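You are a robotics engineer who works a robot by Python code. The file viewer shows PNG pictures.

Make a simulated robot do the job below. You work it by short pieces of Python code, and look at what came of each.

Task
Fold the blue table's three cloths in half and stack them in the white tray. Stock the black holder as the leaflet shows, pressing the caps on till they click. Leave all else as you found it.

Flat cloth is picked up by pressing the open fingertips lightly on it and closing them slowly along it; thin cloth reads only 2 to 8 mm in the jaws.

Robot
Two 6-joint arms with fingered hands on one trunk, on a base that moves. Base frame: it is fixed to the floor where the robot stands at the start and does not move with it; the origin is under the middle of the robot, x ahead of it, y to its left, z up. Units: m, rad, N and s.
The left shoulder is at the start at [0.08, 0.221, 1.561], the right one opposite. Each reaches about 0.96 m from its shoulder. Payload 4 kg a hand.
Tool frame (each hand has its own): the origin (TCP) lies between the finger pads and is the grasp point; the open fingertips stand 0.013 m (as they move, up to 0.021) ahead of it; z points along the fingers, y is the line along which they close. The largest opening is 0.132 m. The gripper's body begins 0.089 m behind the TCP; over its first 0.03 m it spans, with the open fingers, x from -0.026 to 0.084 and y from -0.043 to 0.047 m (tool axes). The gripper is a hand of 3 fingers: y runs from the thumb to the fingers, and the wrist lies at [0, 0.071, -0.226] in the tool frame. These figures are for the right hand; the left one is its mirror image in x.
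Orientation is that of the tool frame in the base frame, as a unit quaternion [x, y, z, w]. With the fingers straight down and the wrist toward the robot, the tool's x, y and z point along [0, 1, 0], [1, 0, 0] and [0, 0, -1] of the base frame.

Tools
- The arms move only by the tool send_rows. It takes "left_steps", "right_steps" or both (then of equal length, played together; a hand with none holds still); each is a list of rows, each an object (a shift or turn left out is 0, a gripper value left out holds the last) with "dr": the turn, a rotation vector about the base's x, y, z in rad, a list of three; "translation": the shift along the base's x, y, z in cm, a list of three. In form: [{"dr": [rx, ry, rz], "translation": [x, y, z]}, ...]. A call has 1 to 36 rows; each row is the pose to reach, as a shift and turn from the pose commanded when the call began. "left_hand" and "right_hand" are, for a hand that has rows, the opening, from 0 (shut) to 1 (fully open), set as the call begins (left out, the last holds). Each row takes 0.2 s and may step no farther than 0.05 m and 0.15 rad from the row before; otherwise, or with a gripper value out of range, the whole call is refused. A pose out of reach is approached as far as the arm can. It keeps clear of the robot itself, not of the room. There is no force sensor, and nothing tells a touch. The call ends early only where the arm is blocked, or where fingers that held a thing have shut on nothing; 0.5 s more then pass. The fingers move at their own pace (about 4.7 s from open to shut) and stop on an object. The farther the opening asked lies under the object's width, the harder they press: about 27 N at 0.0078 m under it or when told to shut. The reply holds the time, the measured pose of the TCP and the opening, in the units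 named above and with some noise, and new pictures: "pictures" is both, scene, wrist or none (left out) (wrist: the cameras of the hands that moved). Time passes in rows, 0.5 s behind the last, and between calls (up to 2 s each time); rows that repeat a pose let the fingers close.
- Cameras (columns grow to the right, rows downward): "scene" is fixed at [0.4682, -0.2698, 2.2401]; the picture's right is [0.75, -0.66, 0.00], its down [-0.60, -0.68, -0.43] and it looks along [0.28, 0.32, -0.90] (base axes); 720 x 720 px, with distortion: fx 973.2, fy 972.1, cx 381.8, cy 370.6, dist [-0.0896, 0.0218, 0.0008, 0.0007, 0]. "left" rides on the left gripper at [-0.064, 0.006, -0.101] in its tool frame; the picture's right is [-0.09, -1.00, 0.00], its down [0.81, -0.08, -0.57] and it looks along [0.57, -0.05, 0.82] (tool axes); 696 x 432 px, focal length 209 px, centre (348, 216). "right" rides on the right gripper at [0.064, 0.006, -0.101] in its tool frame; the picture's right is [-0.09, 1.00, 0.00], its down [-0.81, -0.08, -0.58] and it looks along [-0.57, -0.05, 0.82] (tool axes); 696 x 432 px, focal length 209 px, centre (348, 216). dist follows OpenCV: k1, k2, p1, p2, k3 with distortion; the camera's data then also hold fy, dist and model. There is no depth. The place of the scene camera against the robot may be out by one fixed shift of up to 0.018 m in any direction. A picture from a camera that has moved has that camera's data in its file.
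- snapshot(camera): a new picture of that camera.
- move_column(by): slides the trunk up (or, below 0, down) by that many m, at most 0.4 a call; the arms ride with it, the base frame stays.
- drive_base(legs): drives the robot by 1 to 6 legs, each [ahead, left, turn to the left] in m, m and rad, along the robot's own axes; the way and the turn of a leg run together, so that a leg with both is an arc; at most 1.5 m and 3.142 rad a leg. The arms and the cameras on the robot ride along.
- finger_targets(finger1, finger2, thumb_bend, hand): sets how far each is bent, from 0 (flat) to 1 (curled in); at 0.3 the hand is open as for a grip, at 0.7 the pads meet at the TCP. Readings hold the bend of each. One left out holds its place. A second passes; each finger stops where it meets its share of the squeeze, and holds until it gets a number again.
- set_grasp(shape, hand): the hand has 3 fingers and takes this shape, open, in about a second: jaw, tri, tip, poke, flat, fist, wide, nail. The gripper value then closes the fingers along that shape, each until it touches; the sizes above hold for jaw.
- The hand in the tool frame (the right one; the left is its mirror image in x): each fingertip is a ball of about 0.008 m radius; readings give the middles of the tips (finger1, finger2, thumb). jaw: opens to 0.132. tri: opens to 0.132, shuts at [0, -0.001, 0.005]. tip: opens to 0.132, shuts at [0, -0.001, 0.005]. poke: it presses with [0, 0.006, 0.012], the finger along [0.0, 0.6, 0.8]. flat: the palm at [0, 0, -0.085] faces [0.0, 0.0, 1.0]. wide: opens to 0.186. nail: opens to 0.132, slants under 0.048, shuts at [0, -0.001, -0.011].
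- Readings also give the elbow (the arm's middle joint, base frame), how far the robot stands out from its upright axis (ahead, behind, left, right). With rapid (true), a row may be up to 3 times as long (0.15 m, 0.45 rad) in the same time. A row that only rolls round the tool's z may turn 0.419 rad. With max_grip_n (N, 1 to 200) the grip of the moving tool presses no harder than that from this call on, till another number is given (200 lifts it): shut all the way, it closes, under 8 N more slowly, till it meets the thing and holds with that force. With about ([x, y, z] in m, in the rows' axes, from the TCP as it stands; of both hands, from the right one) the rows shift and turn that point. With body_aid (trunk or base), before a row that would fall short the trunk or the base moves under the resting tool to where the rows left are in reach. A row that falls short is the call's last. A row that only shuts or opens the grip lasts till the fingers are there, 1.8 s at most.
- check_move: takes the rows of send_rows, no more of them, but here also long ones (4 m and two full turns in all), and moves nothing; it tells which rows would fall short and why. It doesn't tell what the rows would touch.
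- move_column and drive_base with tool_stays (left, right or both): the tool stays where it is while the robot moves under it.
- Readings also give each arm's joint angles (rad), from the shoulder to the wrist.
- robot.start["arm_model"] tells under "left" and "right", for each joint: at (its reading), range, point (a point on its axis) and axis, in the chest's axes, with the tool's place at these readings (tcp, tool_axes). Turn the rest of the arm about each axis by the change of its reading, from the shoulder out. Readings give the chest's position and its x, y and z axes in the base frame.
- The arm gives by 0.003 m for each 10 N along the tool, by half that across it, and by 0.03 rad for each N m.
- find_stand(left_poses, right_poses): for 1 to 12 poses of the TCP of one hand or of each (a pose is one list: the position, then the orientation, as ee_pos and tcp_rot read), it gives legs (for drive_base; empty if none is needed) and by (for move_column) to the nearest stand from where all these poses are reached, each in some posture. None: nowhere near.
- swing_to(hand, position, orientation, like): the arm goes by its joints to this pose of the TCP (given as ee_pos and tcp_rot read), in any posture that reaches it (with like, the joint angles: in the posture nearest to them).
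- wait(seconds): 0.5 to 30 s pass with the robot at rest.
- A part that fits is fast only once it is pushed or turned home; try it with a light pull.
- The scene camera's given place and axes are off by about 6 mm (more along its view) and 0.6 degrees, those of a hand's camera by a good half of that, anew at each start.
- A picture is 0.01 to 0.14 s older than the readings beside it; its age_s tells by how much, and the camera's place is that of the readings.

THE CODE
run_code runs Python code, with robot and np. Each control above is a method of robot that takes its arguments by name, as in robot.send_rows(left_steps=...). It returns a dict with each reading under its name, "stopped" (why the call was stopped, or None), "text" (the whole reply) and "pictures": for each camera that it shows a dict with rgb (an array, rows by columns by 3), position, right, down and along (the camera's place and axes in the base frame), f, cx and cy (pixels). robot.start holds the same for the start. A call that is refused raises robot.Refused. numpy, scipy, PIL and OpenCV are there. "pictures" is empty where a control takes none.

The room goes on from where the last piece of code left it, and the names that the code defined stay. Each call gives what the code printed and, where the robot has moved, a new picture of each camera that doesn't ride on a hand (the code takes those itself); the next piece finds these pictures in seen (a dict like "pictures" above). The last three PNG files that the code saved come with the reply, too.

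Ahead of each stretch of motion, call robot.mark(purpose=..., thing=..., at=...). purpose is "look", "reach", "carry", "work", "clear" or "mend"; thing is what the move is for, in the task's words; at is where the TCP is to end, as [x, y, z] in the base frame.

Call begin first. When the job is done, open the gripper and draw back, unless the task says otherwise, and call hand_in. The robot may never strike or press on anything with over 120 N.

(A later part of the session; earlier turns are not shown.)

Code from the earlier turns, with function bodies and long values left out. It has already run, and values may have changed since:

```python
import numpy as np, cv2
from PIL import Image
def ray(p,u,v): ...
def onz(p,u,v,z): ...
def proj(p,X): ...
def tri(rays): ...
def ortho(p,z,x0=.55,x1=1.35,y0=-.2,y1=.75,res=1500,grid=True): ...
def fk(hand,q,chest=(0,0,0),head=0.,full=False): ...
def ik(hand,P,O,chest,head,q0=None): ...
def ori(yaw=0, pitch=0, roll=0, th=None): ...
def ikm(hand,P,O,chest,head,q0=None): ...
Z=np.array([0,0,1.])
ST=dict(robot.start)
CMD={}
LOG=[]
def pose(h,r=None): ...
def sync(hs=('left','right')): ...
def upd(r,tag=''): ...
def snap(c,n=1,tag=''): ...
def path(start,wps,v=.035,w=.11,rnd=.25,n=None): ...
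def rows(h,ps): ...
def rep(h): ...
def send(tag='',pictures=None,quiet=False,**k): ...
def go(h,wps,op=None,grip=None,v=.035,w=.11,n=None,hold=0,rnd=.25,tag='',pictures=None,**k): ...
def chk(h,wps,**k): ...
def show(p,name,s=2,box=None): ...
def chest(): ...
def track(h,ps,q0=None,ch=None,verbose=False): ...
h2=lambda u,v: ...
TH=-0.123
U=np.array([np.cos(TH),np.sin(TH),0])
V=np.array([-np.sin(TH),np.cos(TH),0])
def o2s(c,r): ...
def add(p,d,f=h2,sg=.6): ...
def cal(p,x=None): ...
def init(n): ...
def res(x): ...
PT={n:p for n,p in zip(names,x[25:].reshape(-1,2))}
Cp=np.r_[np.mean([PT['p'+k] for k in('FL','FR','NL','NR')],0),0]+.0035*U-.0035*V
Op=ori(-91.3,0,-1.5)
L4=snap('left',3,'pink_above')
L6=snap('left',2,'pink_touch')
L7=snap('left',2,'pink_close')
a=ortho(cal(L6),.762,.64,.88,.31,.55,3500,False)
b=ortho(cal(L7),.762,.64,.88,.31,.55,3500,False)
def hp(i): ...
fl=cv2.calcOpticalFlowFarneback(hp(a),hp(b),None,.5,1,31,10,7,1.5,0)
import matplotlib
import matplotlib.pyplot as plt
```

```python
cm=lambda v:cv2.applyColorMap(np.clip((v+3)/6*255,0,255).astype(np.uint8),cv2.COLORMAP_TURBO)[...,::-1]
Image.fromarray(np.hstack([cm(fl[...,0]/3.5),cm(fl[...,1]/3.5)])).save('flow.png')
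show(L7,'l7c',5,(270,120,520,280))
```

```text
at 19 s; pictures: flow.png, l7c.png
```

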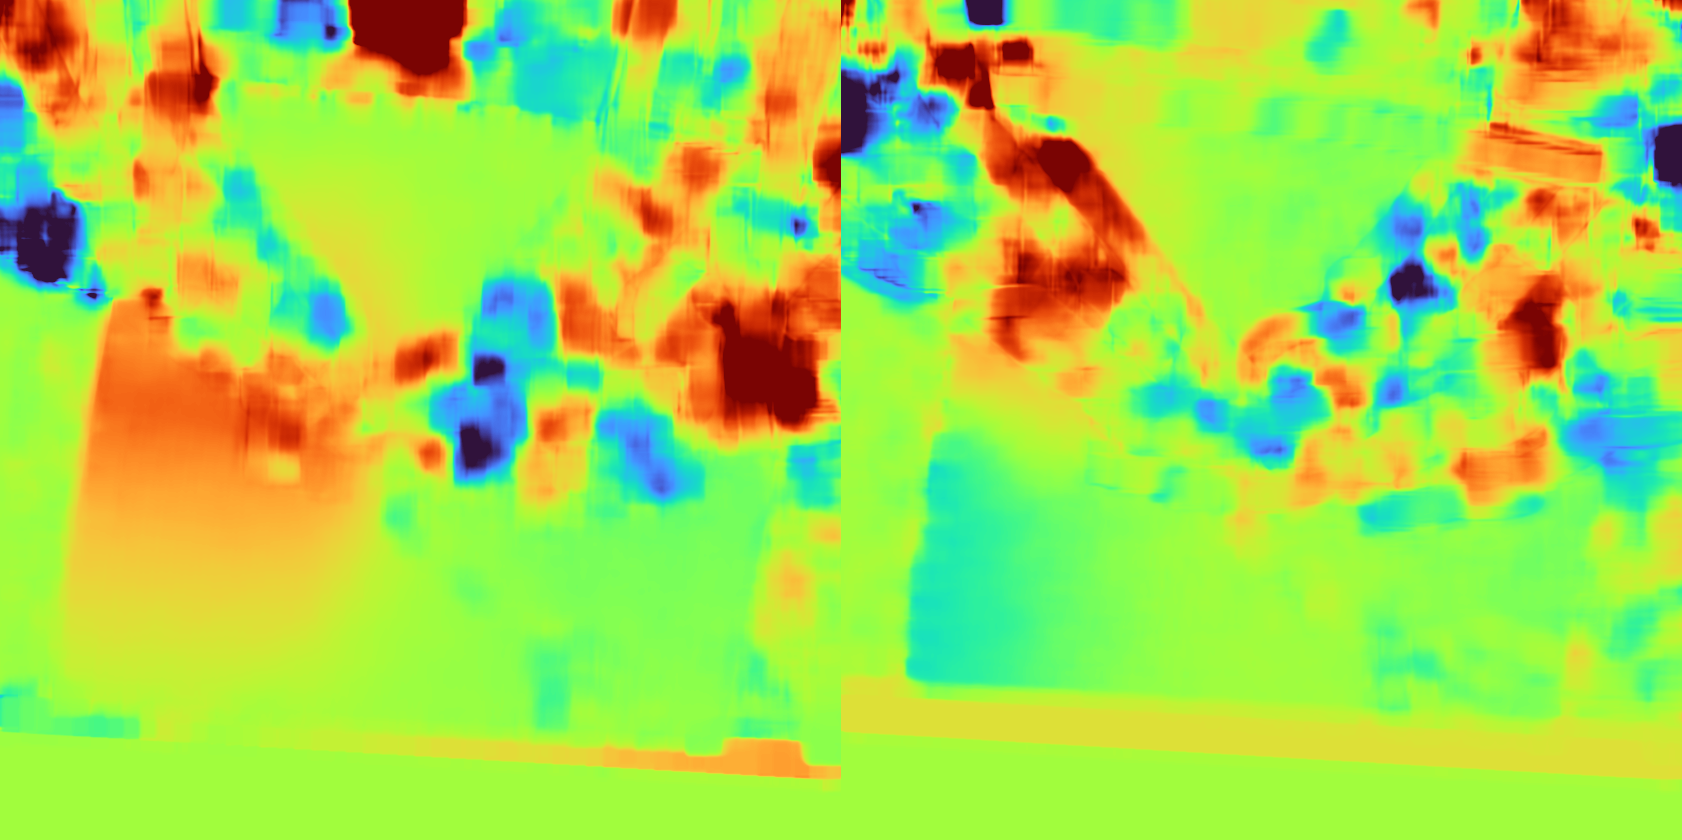

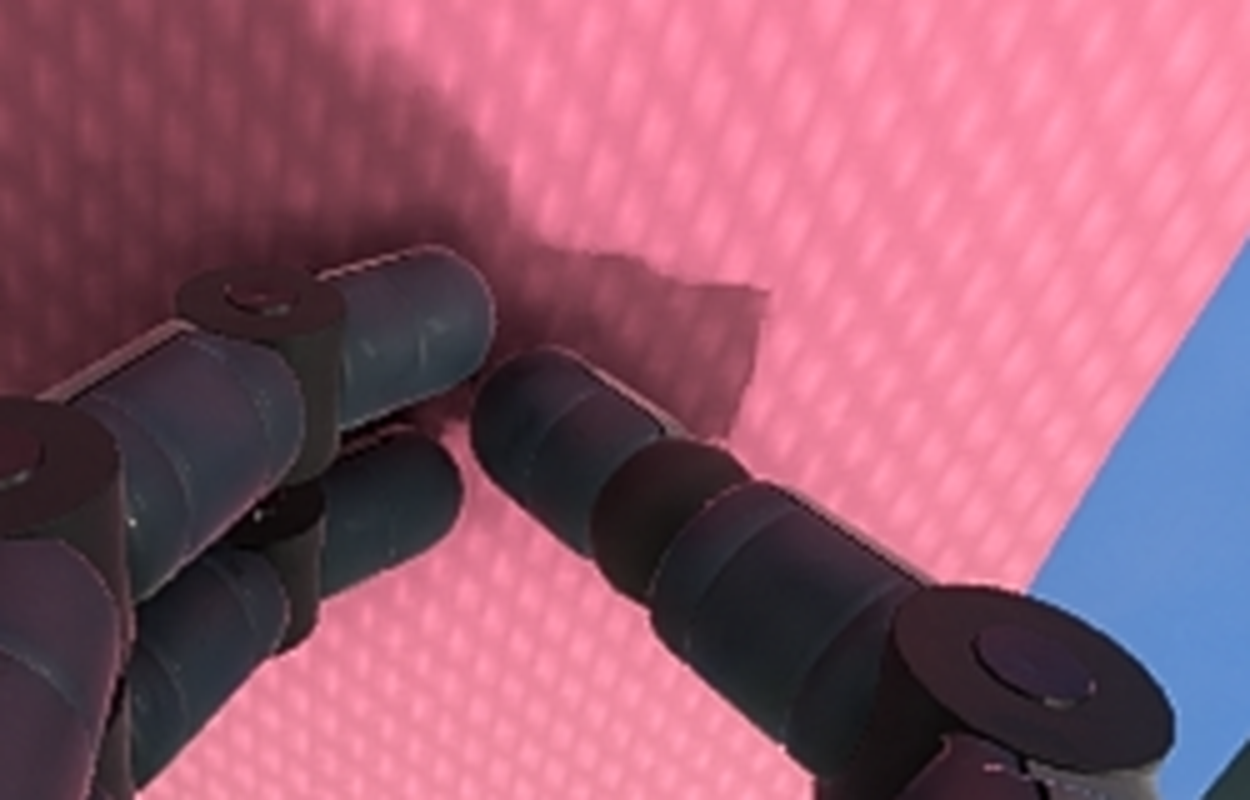

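```python
robot.mark(purpose='mend',thing='pink cloth',at=[*Cp[:2],.775])
go('left',[(Cp+.783*Z,Op)],n=2,tag='lift',quiet=True)
Op=ori(-91.3,0,-1.1)
go('left',[(Cp+.781*Z,Op)],n=8,op=.67,hold=5,tag='open');print(ST['left_fingertips'],ST['left_bend'])
L8=snap('left',2,'pink_open');show(L8,'l8')
```

```text
left t=23.0 P [0.7562 0.423  0.7796] err mm [ 0.  -0.4 -1.4] rot [-0.001 -0.001 -0.   ] w 0.0892 q [-0.04 -0.18  1.72 -0.68 -1.55 -1.55] stop None
[[-0.0118, 0.0523, 0.006], [0.0113, 0.0518, 0.0052], [0.0004, -0.0539, 0.0043]] [0.43, 0.43, 0.43]
at 23 s; pictures: scene, l8.png
```

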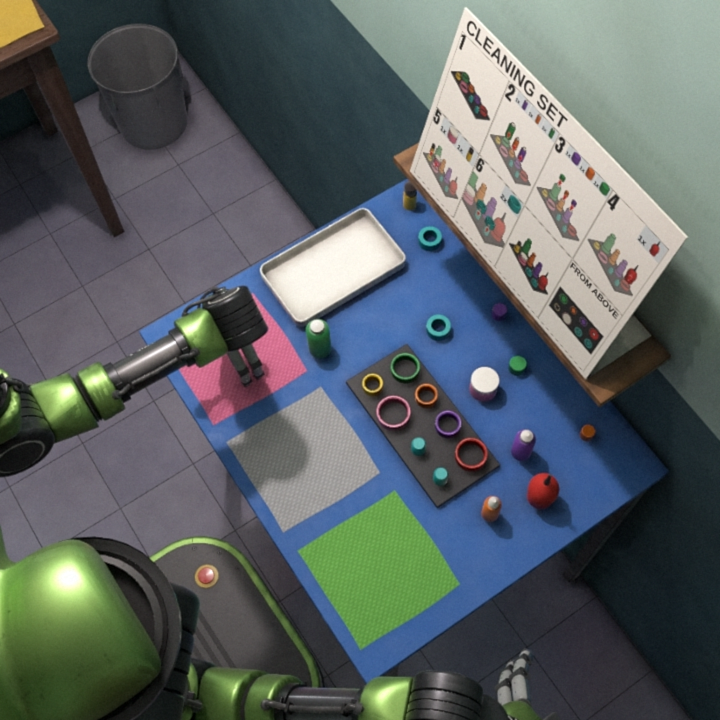

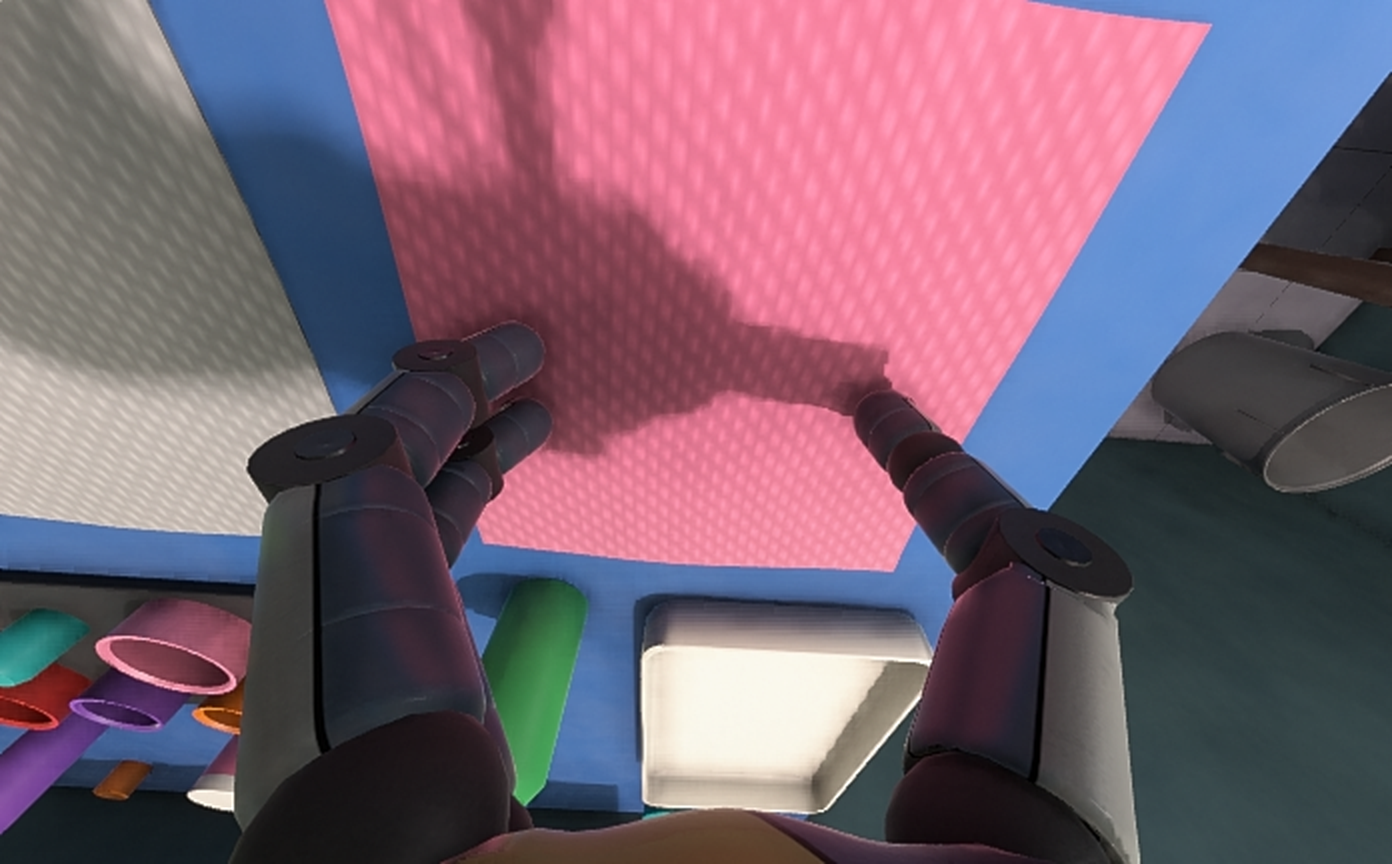

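```python
sync(['left']);CMD['left']=(CMD['left'][0]+[0,.0002,.0003],CMD['left'][1])
robot.mark(purpose='work',thing='pink cloth',at=[*Cp[:2],.775])
Op=ori(-91.3,0,-.9)
go('left',[(Cp+.7742*Z,Op)],n=2,tag='touch')
go('left',[(Cp+.7742*Z,Op)],n=1,op=.4,tag='half');print(ST['left_fingertips'],ST['left_bend'])
L9=snap('left',2,'pink_half');show(L9,'l9');show(snap('scene',3),'s',4,(130,260,350,450))
```

```text
left t=24.0 P [0.756  0.4224 0.7744] err mm [-0.2 -1.   0.2] rot [-0.    -0.001  0.002] w 0.0888 q [-0.04 -0.18  1.7  -0.68 -1.54 -1.53] stop None
left t=26.1 P [0.7564 0.4215 0.7752] err mm [ 0.2 -1.9  1. ] rot [-0.002 -0.001 -0.   ] w 0.052 q [-0.05 -0.18  1.7  -0.68 -1.54 -1.53] stop stopped in row 1 (left hand): the held thing left the tool; the commanded pose is now the measured one
  !! stopped in row 1 (left hand): the held thing left the tool; the commanded pose is now the measured one ["left joints allow a turn about the tool's z of: [1.222, -0.873]"]
[[-0.0116, 0.034, 0.0046], [0.012, 0.0343, 0.005], [0.0005, -0.0353, 0.0044]] [0.54, 0.54, 0.54]
at 26 s; pictures: scene, l9.png, s.png
```

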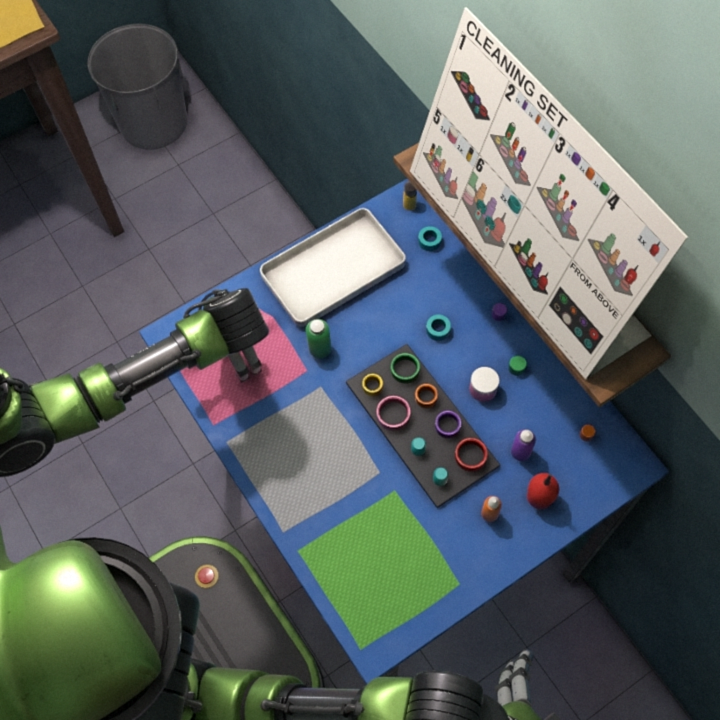

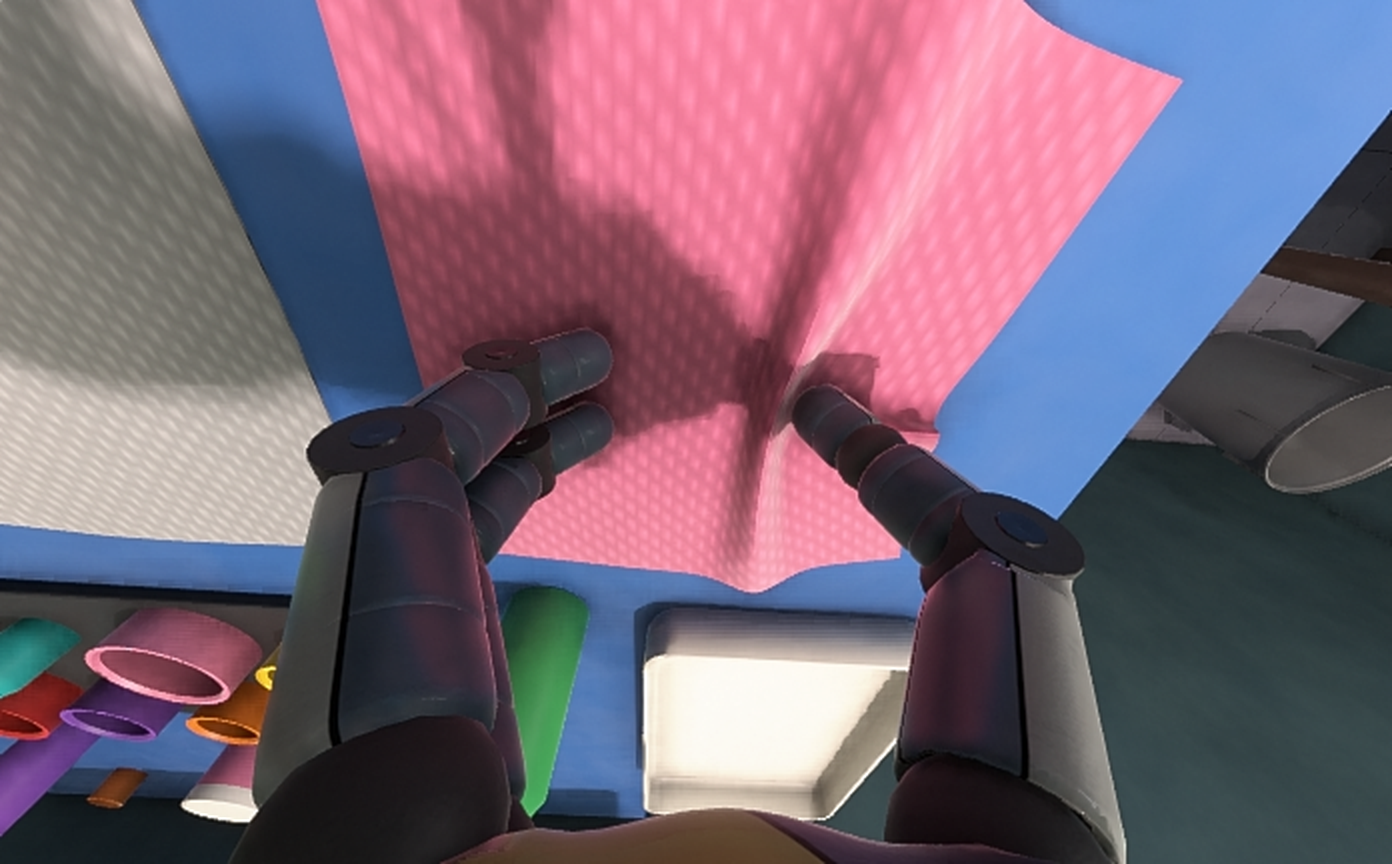

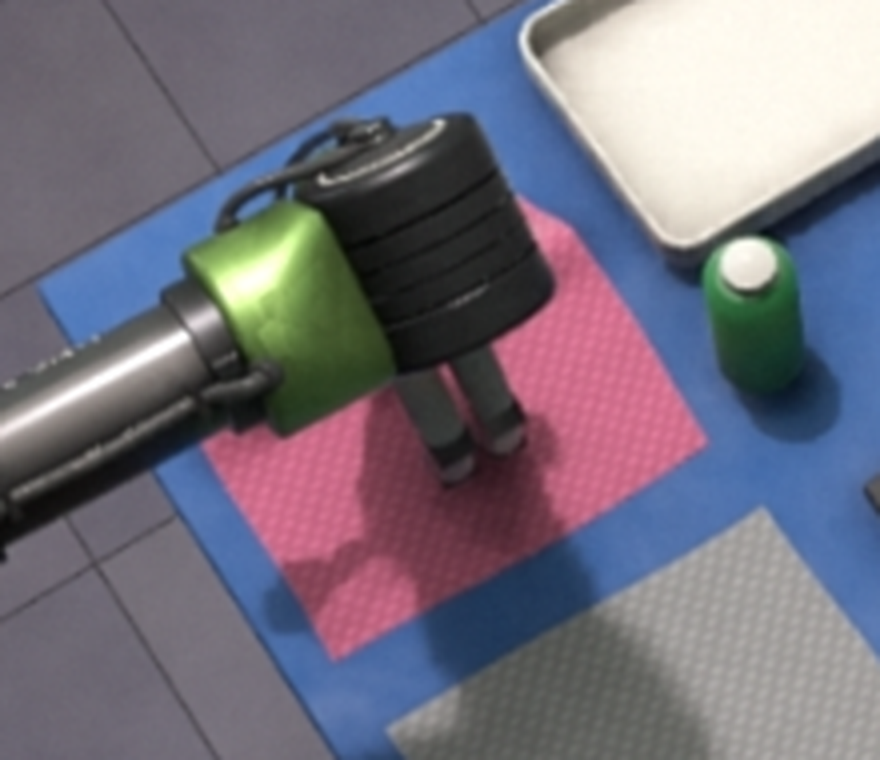

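```python
sync(['left'])
robot.mark(purpose='mend',thing='pink cloth',at=[*Cp[:2],.775])
P,O=CMD['left']
go('left',[(P-.0006*Z,O)],n=1,op=.71,tag='smooth');print(ST['left_fingertips'],ST['left_bend'])
L10=snap('left',2,'pink_smooth');show(L10,'l10')
```

```text
left t=27.3 P [0.7563 0.4222 0.7742] err mm [-0.1  0.7 -0.4] rot [-0.002  0.    -0.   ] w 0.0932 q [-0.04 -0.18  1.7  -0.68 -1.54 -1.54] stop None
[[-0.0126, 0.054, 0.0048], [0.0125, 0.0537, 0.0054], [0.0007, -0.0571, 0.0045]] [0.42, 0.42, 0.42]
at 27 s; pictures: scene, l10.png
```

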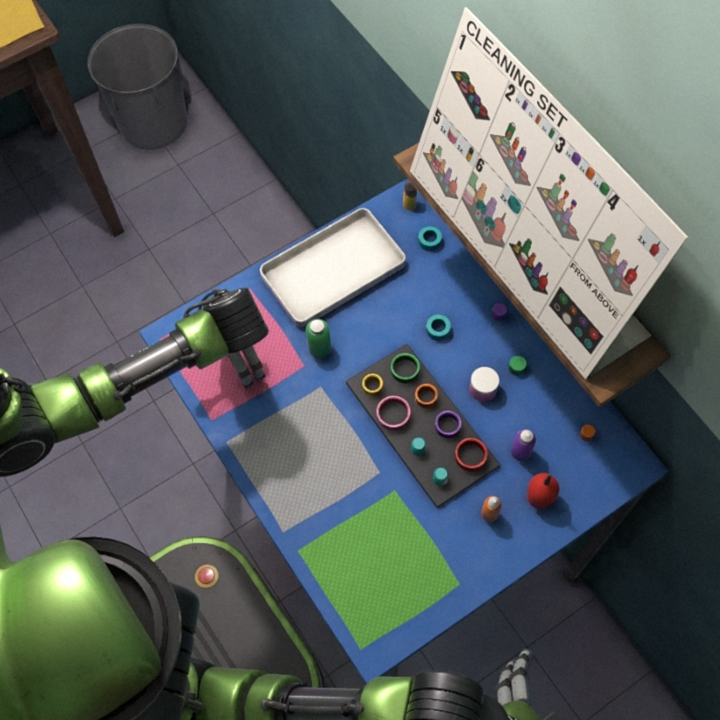

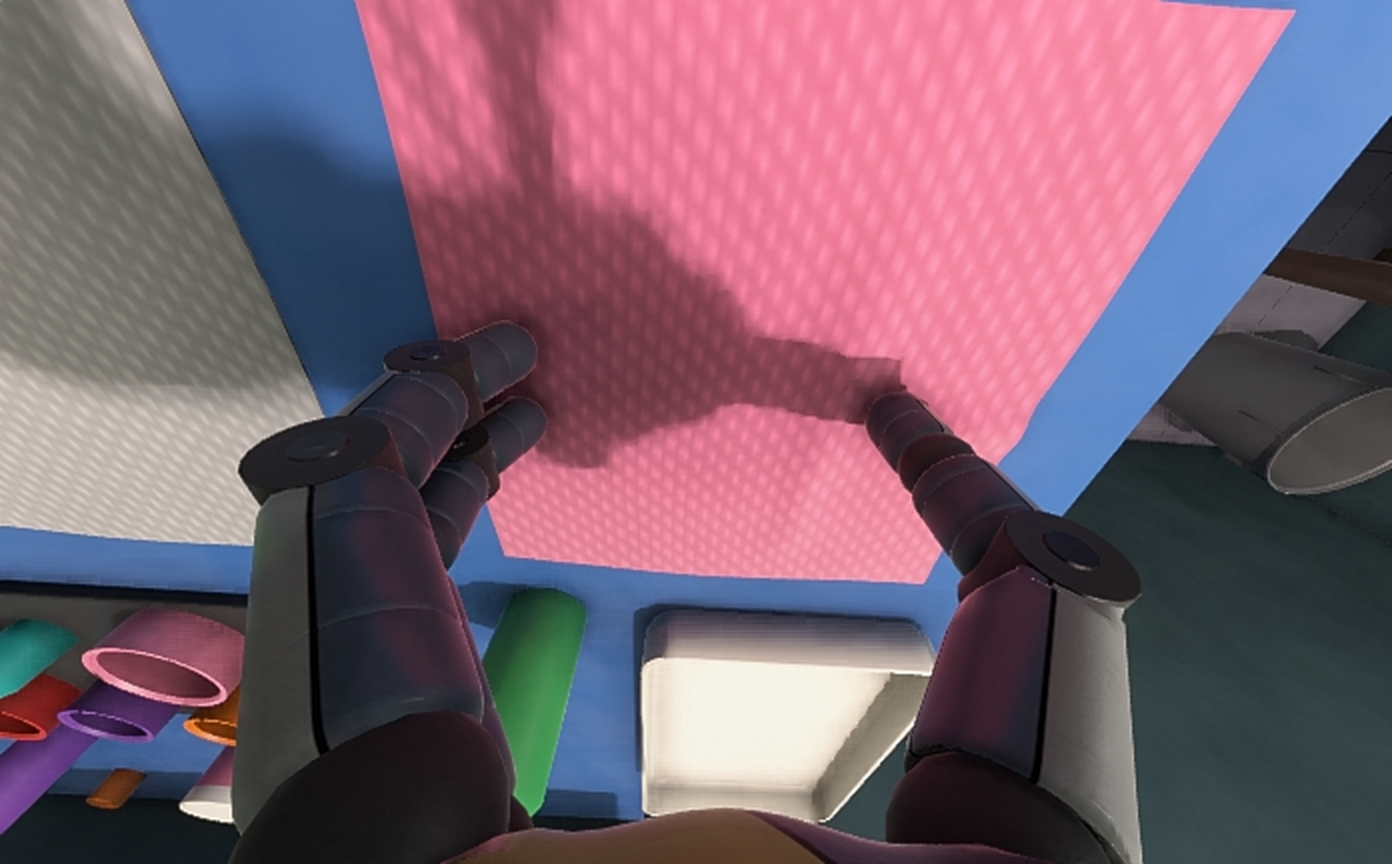

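```python
def uv(u,v,z=0): return u*U+v*V+z*Z
def touv(P): return np.array([P[0]*U[0]+P[1]*U[1],P[0]*V[0]+P[1]*V[1]])
for n,p in PT.items(): print(n,touv(p),end='; ')
print()
Cg=np.r_[np.mean([PT['e'+k] for k in('FL','FR','NL','NR')],0),0]+.0015*U-.0015*V
def pair(C,ang,pitch=0,s=.065):
    # both hands thumb-forward, facing direction ang; C is the middle between the TCPs
    l=np.array([-np.sin(ang),np.cos(ang),0]);O=ori(180,pitch,0,ang)
    return {'left':(C+s*l,O),'right':(C-s*l,O)}
seed=[-.3,0,0,1.5,-.6,-.8,-2.4]
def testpair(Cs,ch,hd):
    out=[]
    for C,ang,pi in Cs:
        for h,(P,O) in pair(C,ang,pi).items():
            q,e,m=ik(h,P,O,ch,hd,seed);out.append('%.3f/%.2f'%(e,m))
        out.append('|')
    print(np.round(touv(ch),2),ch[2],' '.join(out))
for u0 in(.2,.25):
  for zc in(1.43,1.36):
    testpair([(Cg+.775*Z,-.147,0),(Cg+.92*Z,-.147,0),(Cg+.92*Z,-.147,20)],uv(u0,.085,zc),TH)
A=TH-np.pi/2
for u0 in(.81,.78):
 for v0 in(.97,1.02):
  for zc in(1.43,1.36,1.3):
    testpair([(uv(.70,.52,.775),A,0),(uv(.70,.52,.9),A,10),(uv(.70,.3,.775),A,0),(uv(.70,.3,.9),A,10),(uv(.927,.53,.88),A,20),(uv(.927,.59,.79),A,30)],uv(u0,v0,zc),A)
```

```text
eFL [0.7827 0.1738]; eFR [ 0.7796 -0.0051]; eNL [0.6051 0.1787]; eNR [ 0.6004 -0.0009]; gFL [0.7846 0.3888]; gFR [0.7805 0.2099]; gNL [0.6063 0.3932]; gNR [0.6025 0.2147]; hFL [0.9456 0.3692]; hFR [0.9441 0.1114]; hNL [0.8231 0.3701]; hNR [0.8218 0.1105]; pFL [0.7856 0.6035]; pFR [0.7822 0.4249]; pNL [0.6079 0.6074]; pNR [0.6043 0.4299]; sFL [1.0414 0.5489]; sFR [1.0368 0.0507]; tFL [1.165  0.6494]; tFR [ 1.1606 -0.0503]; tNL [0.5864 0.6519]; tNR [ 0.5817 -0.0477]; 
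[0.2  0.08] 1.43 0.000/0.37 0.000/0.45 | 0.000/0.24 0.000/0.29 | 0.000/0.45 0.000/0.53 |
[0.2  0.08] 1.36 0.000/0.30 0.000/0.36 | 0.000/0.19 0.000/0.24 | 0.000/0.34 0.000/0.40 |
[0.25 0.08] 1.43 0.000/0.44 0.000/0.51 | 0.000/0.29 0.000/0.35 | 0.000/0.46 0.000/0.47 |
[0.25 0.08] 1.36 0.000/0.36 0.000/0.43 | 0.000/0.23 0.000/0.28 | 0.000/0.29 0.000/0.30 |
[0.81 0.97] 1.43 0.000/0.74 0.000/0.06 | 0.000/0.67 0.000/0.06 | 0.006/0.18 0.000/0.00 | 0.000/0.51 0.002/0.00 | 0.000/0.15 0.000/0.76 | 0.000/0.57 0.000/0.75 |
[0.81 0.97] 1.36 0.000/0.63 0.000/0.03 | 0.000/0.55 0.000/0.02 | 0.000/0.50 0.003/0.00 | 0.000/0.41 0.006/0.00 | 0.000/0.08 0.000/0.58 | 0.000/0.50 0.000/0.75 |
[0.81 0.97] 1.3 0.000/0.55 0.000/0.01 | 0.000/0.46 0.001/0.00 | 0.000/0.41 0.006/0.00 | 0.000/0.34 0.009/0.00 | 0.000/0.03 0.000/0.46 | 0.000/0.31 0.000/0.61 |
[0.81 1.02] 1.43 0.000/0.68 0.000/0.03 | 0.000/0.61 0.000/0.03 | 0.036/0.18 0.000/0.04 | 0.000/0.53 0.003/0.00 | 0.000/0.09 0.000/0.84 | 0.000/0.69 0.000/0.88 |
[0.81 1.02] 1.36 0.000/0.57 0.000/0.01 | 0.000/0.50 0.000/0.00 | 0.006/0.18 0.003/0.00 | 0.000/0.41 0.006/0.00 | 0.000/0.03 0.000/0.68 | 0.000/0.54 0.000/0.84 |
[0.81 1.02] 1.3 0.000/0.50 0.001/0.00 | 0.000/0.41 0.004/0.00 | 0.000/0.44 0.006/0.00 | 0.000/0.34 0.009/0.00 | 0.000/0.00 0.000/0.55 | 0.000/0.32 0.000/0.67 |
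[0.78 0.97] 1.43 0.000/0.68 0.000/0.19 | 0.000/0.62 0.000/0.18 | 0.000/0.36 0.000/0.09 | 0.000/0.44 0.000/0.06 | 0.004/0.00 0.000/0.83 | 0.000/0.56 0.000/0.71 |
[0.78 0.97] 1.36 0.000/0.57 0.000/0.14 | 0.000/0.50 0.000/0.12 | 0.000/0.43 0.000/0.04 | 0.000/0.35 0.000/0.02 | 0.007/0.00 0.000/0.65 | 0.000/0.19 0.000/0.71 |
[0.78 0.97] 1.3 0.000/0.50 0.000/0.11 | 0.000/0.40 0.000/0.08 | 0.000/0.35 0.000/0.02 | 0.000/0.29 0.000/0.00 | 0.010/0.00 0.000/0.53 | 0.000/0.05 0.000/0.67 |
[0.78 1.02] 1.43 0.000/0.61 0.000/0.14 | 0.000/0.55 0.000/0.13 | 0.028/0.18 0.000/0.18 | 0.000/0.45 0.000/0.05 | 0.006/0.00 0.000/0.88 | 0.000/0.41 0.000/0.84 |
[0.78 1.02] 1.36 0.000/0.51 0.000/0.10 | 0.000/0.45 0.000/0.08 | 0.000/0.37 0.000/0.05 | 0.000/0.35 0.000/0.02 | 0.009/0.00 0.000/0.72 | 0.000/0.04 0.000/0.84 |
[0.78 1.02] 1.3 0.000/0.44 0.000/0.07 | 0.000/0.36 0.000/0.05 | 0.000/0.36 0.000/0.02 | 0.000/0.29 0.000/0.00 | 0.013/0.00 0.000/0.60 | 0.001/0.00 0.000/0.73 |
at 27 s; pictures: none, as the robot has not moved
```

```python
def base():
    c,hd=chest();return np.array([c[0],c[1],0]),hd
def drive(pts,**k):
    # pts: list of (P, heading) in the base frame; straight legs unless the heading changes
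    b,hd=base();legs=[]
    for P,h2_ in pts:
        d=np.array(P)-b;dh=h2_-hd
        am=hd+dh/2;sc=1 if abs(dh)<1e-4 else (dh/2)/np.sin(dh/2)
        legs.append([float(sc*(d[0]*np.cos(am)+d[1]*np.sin(am))),float(sc*(-d[0]*np.sin(am)+d[1]*np.cos(am))),float(dh)])
        b=np.array(P);hd=h2_
    r=upd(robot.drive_base(legs=legs,**k),'drive');sync()
    print('legs',np.round(legs,3).tolist(),'->',touv(base()[0]),base()[1],'t',ST['clock'],r['stopped']);return r
def go2(wps,op=None,grip=None,v=.035,w=.11,n=None,hold=0,rnd=.25,tag='',pictures=None,check=False,**k):
    if n is None: n=max(len(path(CMD[h],[x[h] for x in wps],v,w,rnd)) for h in('left','right'))
    ps={h:path(CMD[h],[x[h] for x in wps],v,w,rnd,n) for h in('left','right')}
    for h in ps: ps[h]+=[ps[h][-1]]*hold
    if check:
        t=robot.check_move(left_steps=rows('left',ps['left']),right_steps=rows('right',ps['right']))['text']
        if 'every row is in reach' not in t or check=='only': print(t);return None
    return send(tag,pictures,left=ps['left'],right=ps['right'],left_hand=op,right_hand=op,max_grip_n=grip,**k)
robot.mark(purpose='clear',thing='pink cloth',at=[*Cp[:2],.88])
go('left',[(Cp+.80*Z,Op),(Cp+.89*Z-.02*V,ori(-120,5))],tag='lift')
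robot.mark(purpose='reach',thing='green cloth',at=[*Cg[:2],.775])
drive([(uv(.25,.085),TH)])
AG=-.147
r=go2([pair(Cg+.85*Z,AG)],op=.515,check=True,tag='green_above')
if r:
    L11=snap('left',3,'green_above');R11=snap('right',6,'green_above');show(L11,'l');show(R11,'r')
```

```text
left t=29.4 P [0.7535 0.4036 0.8894] err mm [-0.2  0.1 -0.6] rot [-0.005  0.003 -0.002] w 0.0928 q [-0.1  -0.32  2.14 -0.63 -1.43 -2.02] stop None
legs [[-0.062, -0.147, -0.016]] -> [0.2501 0.0819] -0.12402009422314135 t 31.4 None
left t=35.7 P [0.7088 0.0654 0.8493] err mm [ 0.6  1.7 -0.7] rot [ 0.003 -0.    -0.002] w 0.0676 q [-0.48 -0.14  1.88 -0.32 -1.12 -2.64] stop None
right t=35.7 P [ 0.6899 -0.0628  0.8506] err mm [0.8 2.1 0.6] rot [ 0.003 -0.    -0.002] w 0.0676 q [-0.5  -0.13  1.88 -0.36 -1.14 -2.56] stop None
at 36 s; pictures: scene, l.png, r.png
```

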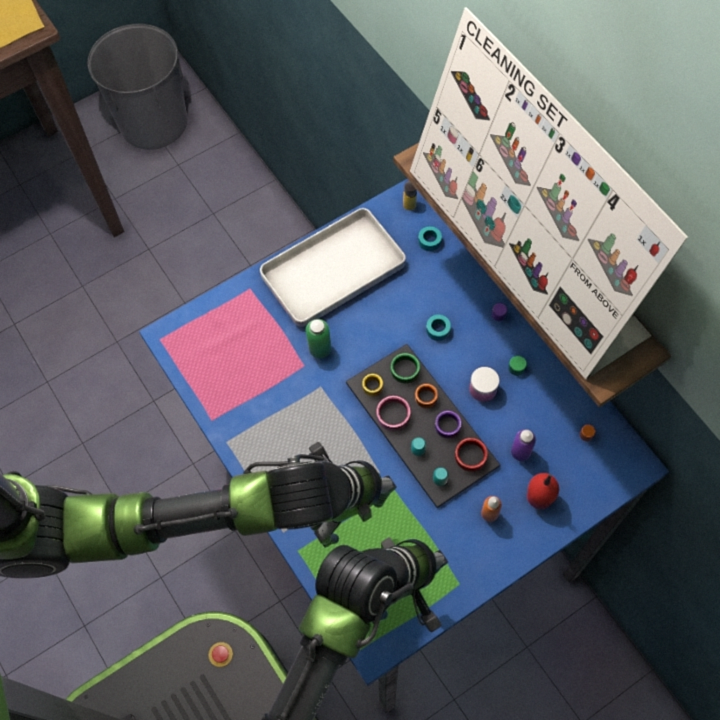

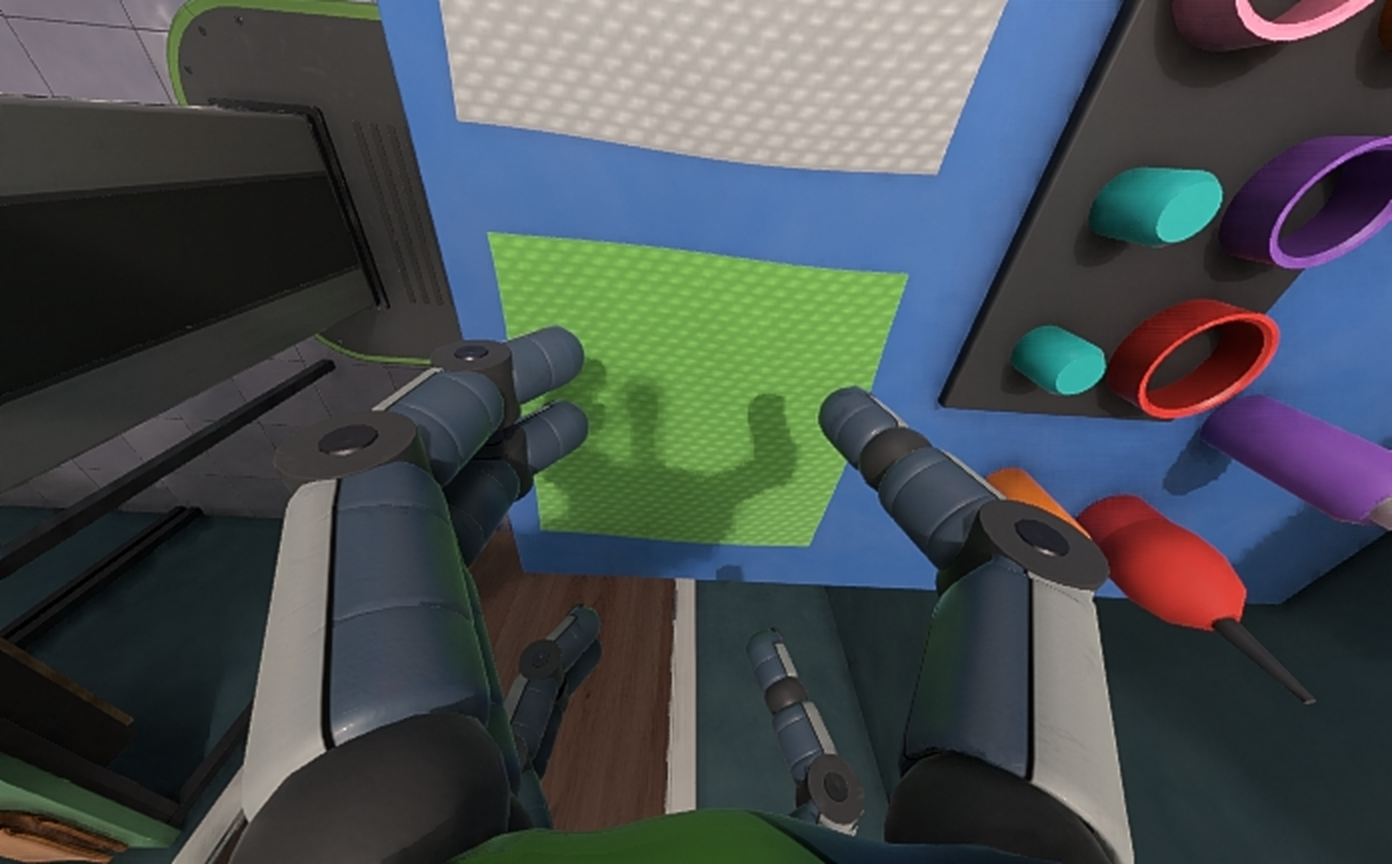

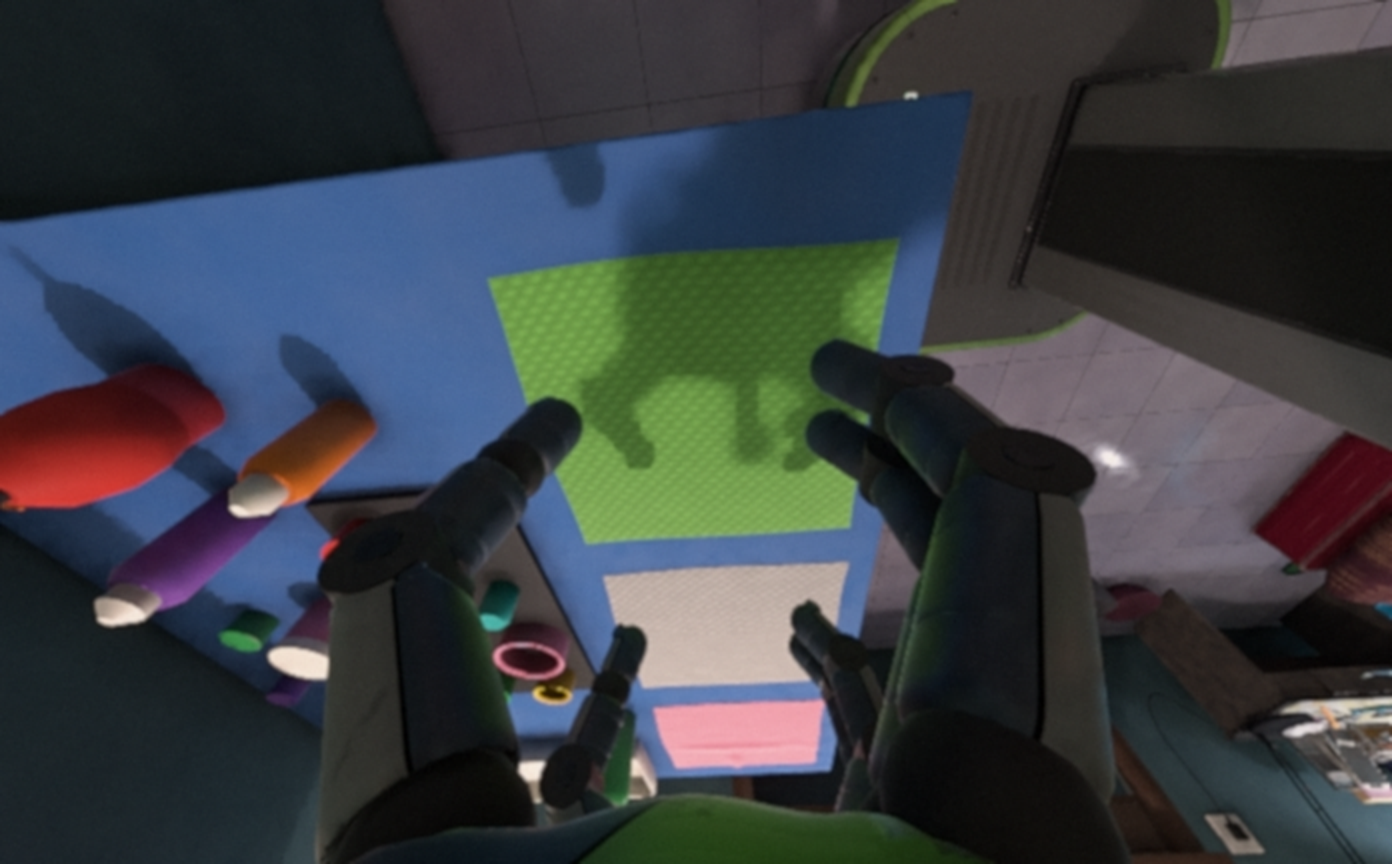

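```python
for p,d in((L11,dict(eNL=(487,232),eFL=(908,274),eFR=(809,546),eNR=(541,529),gNR=(457,120),gFR=(938,174))),(R11,dict(eFR=(488,279),eNR=(899,238),eFL=(586,543),eNL=(849,527)))):
    add(p,d,sg=.6 if p is L11 else 1)
    for k,w_ in d.items(): print(p['cam'],k,((onz(cal(p),*h2(*w_),.763)[:2]-PT[k])*1e3).round(1))
sync()
go2([pair(Cg+.779*Z,AG)],v=.025,tag='green_near')
print(ST['left_fingertips'],ST['right_fingertips'])
```

```text
left eNL [-0.2  1.2]
left eFL [0.1 1. ]
left eFR [-0.1  1.6]
left eNR [0.8 2.8]
left gNR [-0.2  1.8]
left gFR [0.7 1.7]
right eFR [-0.  2.]
right eNR [0.9 1.9]
right eFL [ 0.4 -0.4]
right eNL [ 0.6 -0.1]
left t=37.0 P [0.7082 0.0637 0.7794] err mm [0.  0.  0.4] rot [ 0.003 -0.    -0.002] w 0.068 q [-0.48 -0.13  1.66 -0.36 -0.92 -2.56] stop None
right t=37.0 P [ 0.6892 -0.0664  0.7792] err mm [ 0.1 -1.5  0.2] rot [ 0.003 -0.    -0.002] w 0.0676 q [-0.49 -0.13  1.67 -0.4  -0.95 -2.48] stop None
[[-0.0119, 0.0413, 0.0047], [0.0125, 0.042, 0.0053], [0.0001, -0.0431, 0.0045]] [[0.0123, 0.0425, 0.0046], [-0.0115, 0.0427, 0.0046], [0.0001, -0.043, 0.0038]]
at 37 s; pictures: scene
```

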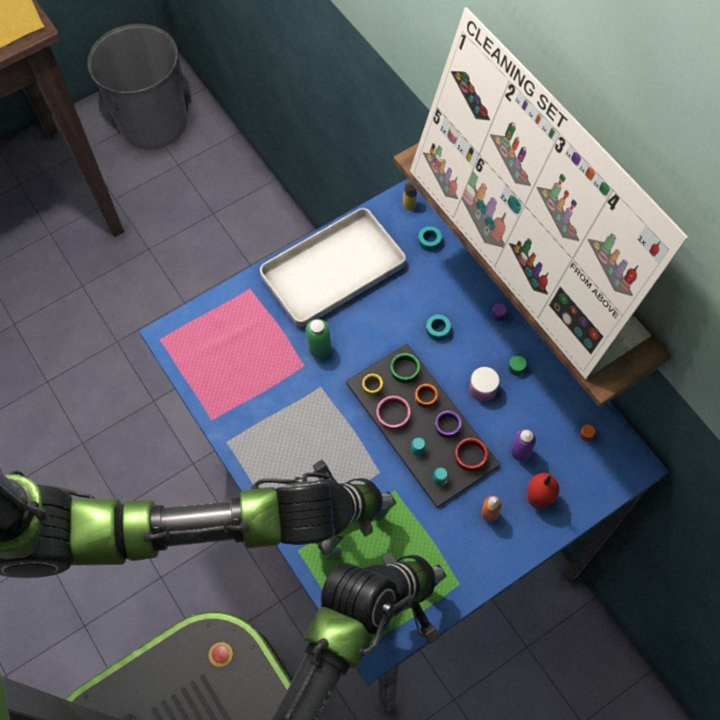

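```python
robot.mark(purpose='work',thing='green cloth',at=[*Cg[:2],.774])
go2([pair(Cg+.0008*V+.7735*Z,AG)],n=2,tag='green_touch')
L12=snap('left',2,'green_touch');R12=snap('right',4,'green_touch')
go2([dict(CMD)],n=1,op=.33,tag='green_half')
print(ST['left_fingertips'],ST['right_fingertips'])
L13=snap('left',2,'green_half');R13=snap('right',4,'green_half')
Image.fromarray(np.vstack([np.hstack([L12['rgb'],R12['rgb']]),np.hstack([L13['rgb'],R13['rgb']])])).save('q.png');show(L13,'l')
```

```text
left t=37.8 P [0.7086 0.0642 0.7744] err mm [ 0.3 -0.3  0.9] rot [ 0.003 -0.    -0.002] w 0.068 q [-0.48 -0.12  1.65 -0.37 -0.91 -2.55] stop None
right t=37.8 P [ 0.6895 -0.0657  0.7748] err mm [ 0.3 -1.6  1.3] rot [ 0.003 -0.    -0.   ] w 0.0676 q [-0.5  -0.12  1.65 -0.41 -0.93 -2.48] stop None
left t=39.2 P [0.7085 0.0641 0.7743] err mm [ 0.2 -0.4  0.8] rot [ 0.001 -0.002 -0.002] w 0.0408 q [-0.48 -0.12  1.65 -0.37 -0.91 -2.55] stop stopped in row 1 (right hand): the held thing left the tool; the commanded pose is now the measured one
right t=39.2 P [ 0.6891 -0.0649  0.7749] err mm [-0.1 -0.8  1.4] rot [-0.003 -0.003 -0.   ] w 0.0416 q [-0.5  -0.13  1.65 -0.42 -0.94 -2.47] stop stopped in row 1 (right hand): the held thing left the tool; the commanded pose is now the measured one
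  !! stopped in row 1 (right hand): the held thing left the tool; the commanded pose is now the measured one ["left joints allow a turn about the tool's z of: [0.175, -0.698]", "right joints allow a turn about the tool's z of: [0.698, -0.349]"]
[[-0.0117, 0.0263, 0.0047], [0.0118, 0.0285, 0.0045], [-0.0003, -0.0292, 0.0034]] [[0.0127, 0.0293, 0.0046], [-0.0113, 0.0286, 0.0056], [0.0006, -0.0296, 0.0039]]
at 39 s; pictures: scene, q.png, l.png
```

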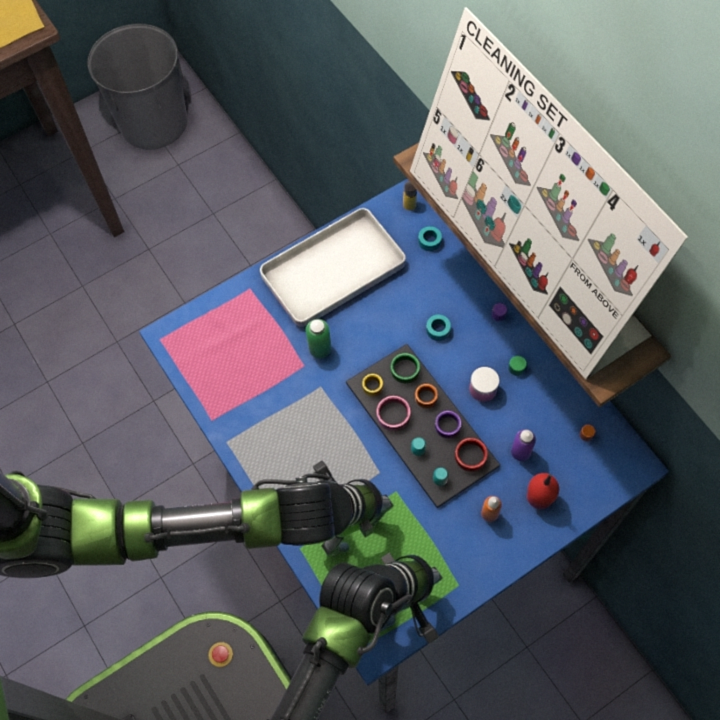

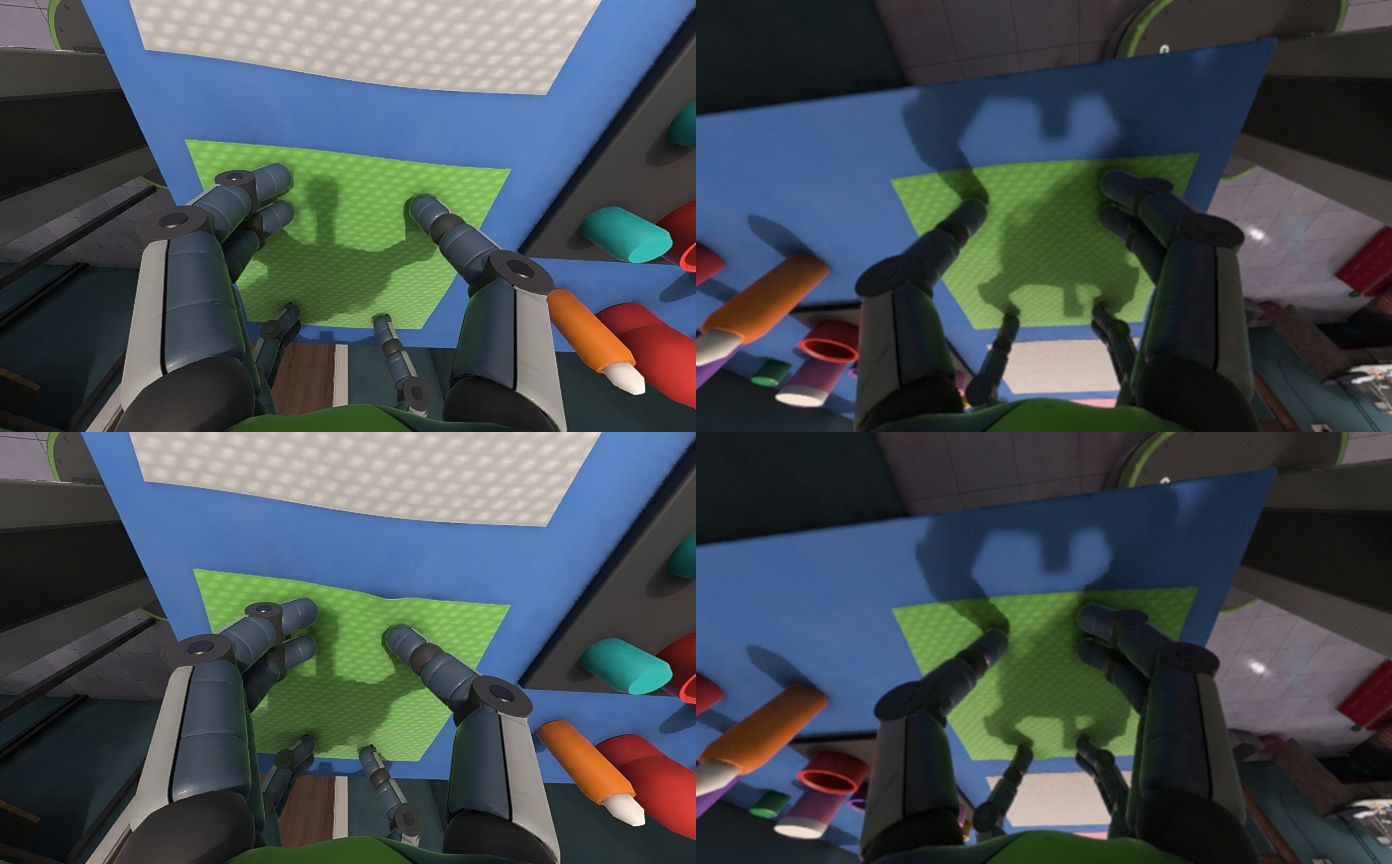

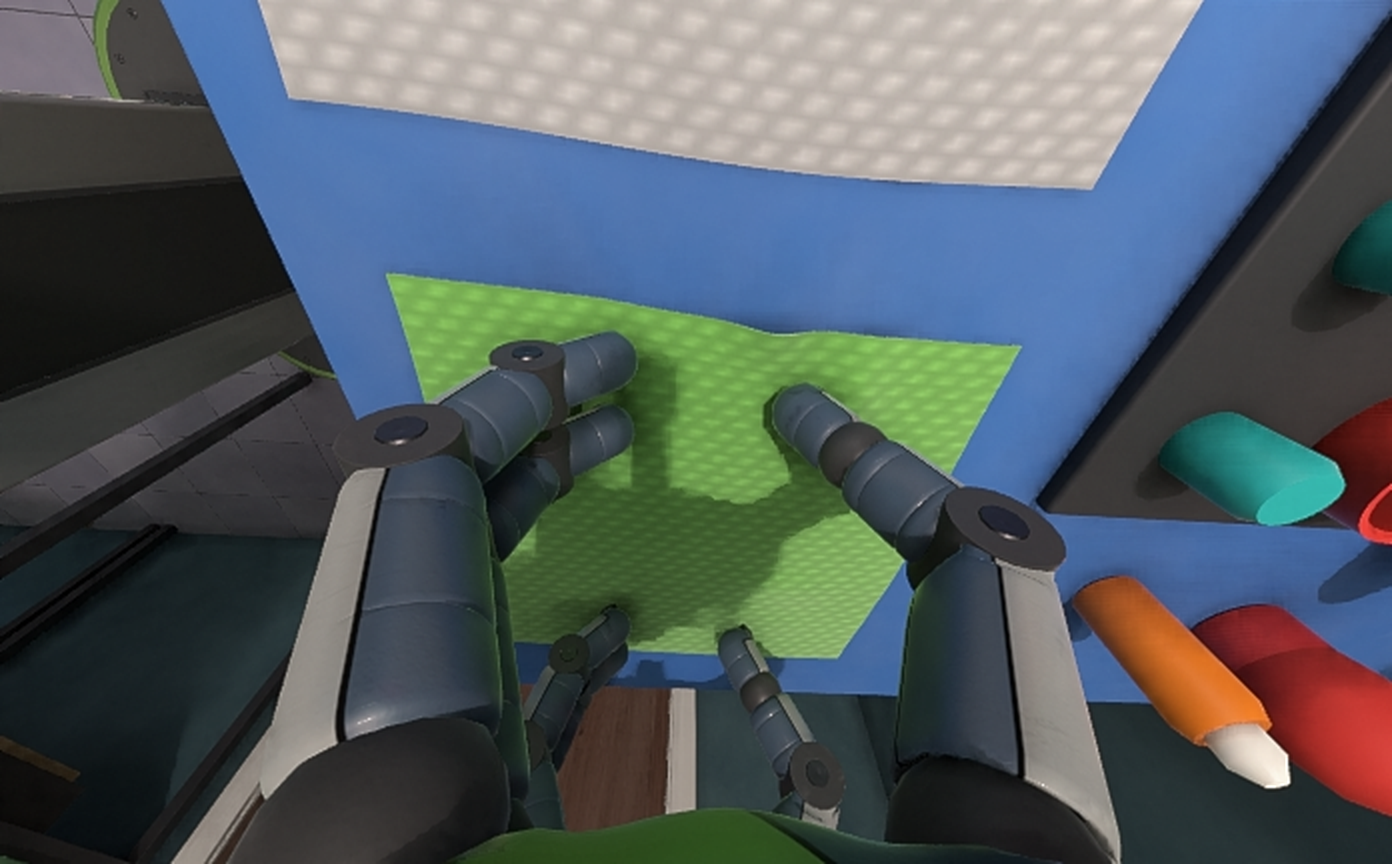

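```python
def orthoC(p,C,ang,z,half=.12,res=3500):
    a=np.array([np.cos(ang),np.sin(ang),0]);l=np.array([-np.sin(ang),np.cos(ang),0])
    t=np.arange(half,-half,-1/res);A_,B_=np.meshgrid(t,t,indexing='ij')
    X=np.array([C[0],C[1],z])+A_.reshape(-1,1)*a+B_.reshape(-1,1)*l
    w=proj(p,X).reshape(A_.shape+(2,)).astype(np.float32)
    return cv2.remap(np.ascontiguousarray(p['rgb']),w[...,0],w[...,1],cv2.INTER_CUBIC)
def ticks(o,half=.12,res=3500):
    o=o.copy()
    for t in np.arange(-.1,.1001,.01):
        k=int((half-t)*res);L_=16 if abs(round(t*100))%5==0 else 7
        cv2.line(o,(k,0),(k,L_),(255,255,0));cv2.line(o,(0,k),(L_,k),(255,255,0))
    return o
a=orthoC(cal(L12),Cg,AG,.763);b=orthoC(cal(L13),Cg,AG,.763)
Image.fromarray(np.hstack([ticks(a),ticks(b)])).save('cmp.png')
fl=cv2.calcOpticalFlowFarneback(hp(a),hp(b),None,.5,1,25,10,7,1.5,0)
Image.fromarray(np.hstack([cm(fl[...,0]/3.5),cm(fl[...,1]/3.5)])).save('flow.png')
Image.fromarray(np.hstack([ticks(orthoC(cal(L9),Cp,AG,.763)),ticks(orthoC(cal(L10),Cp,AG,.763))])).save('cmp2.png')
```

```text
at 39 s; pictures: cmp.png, flow.png, cmp2.png
```

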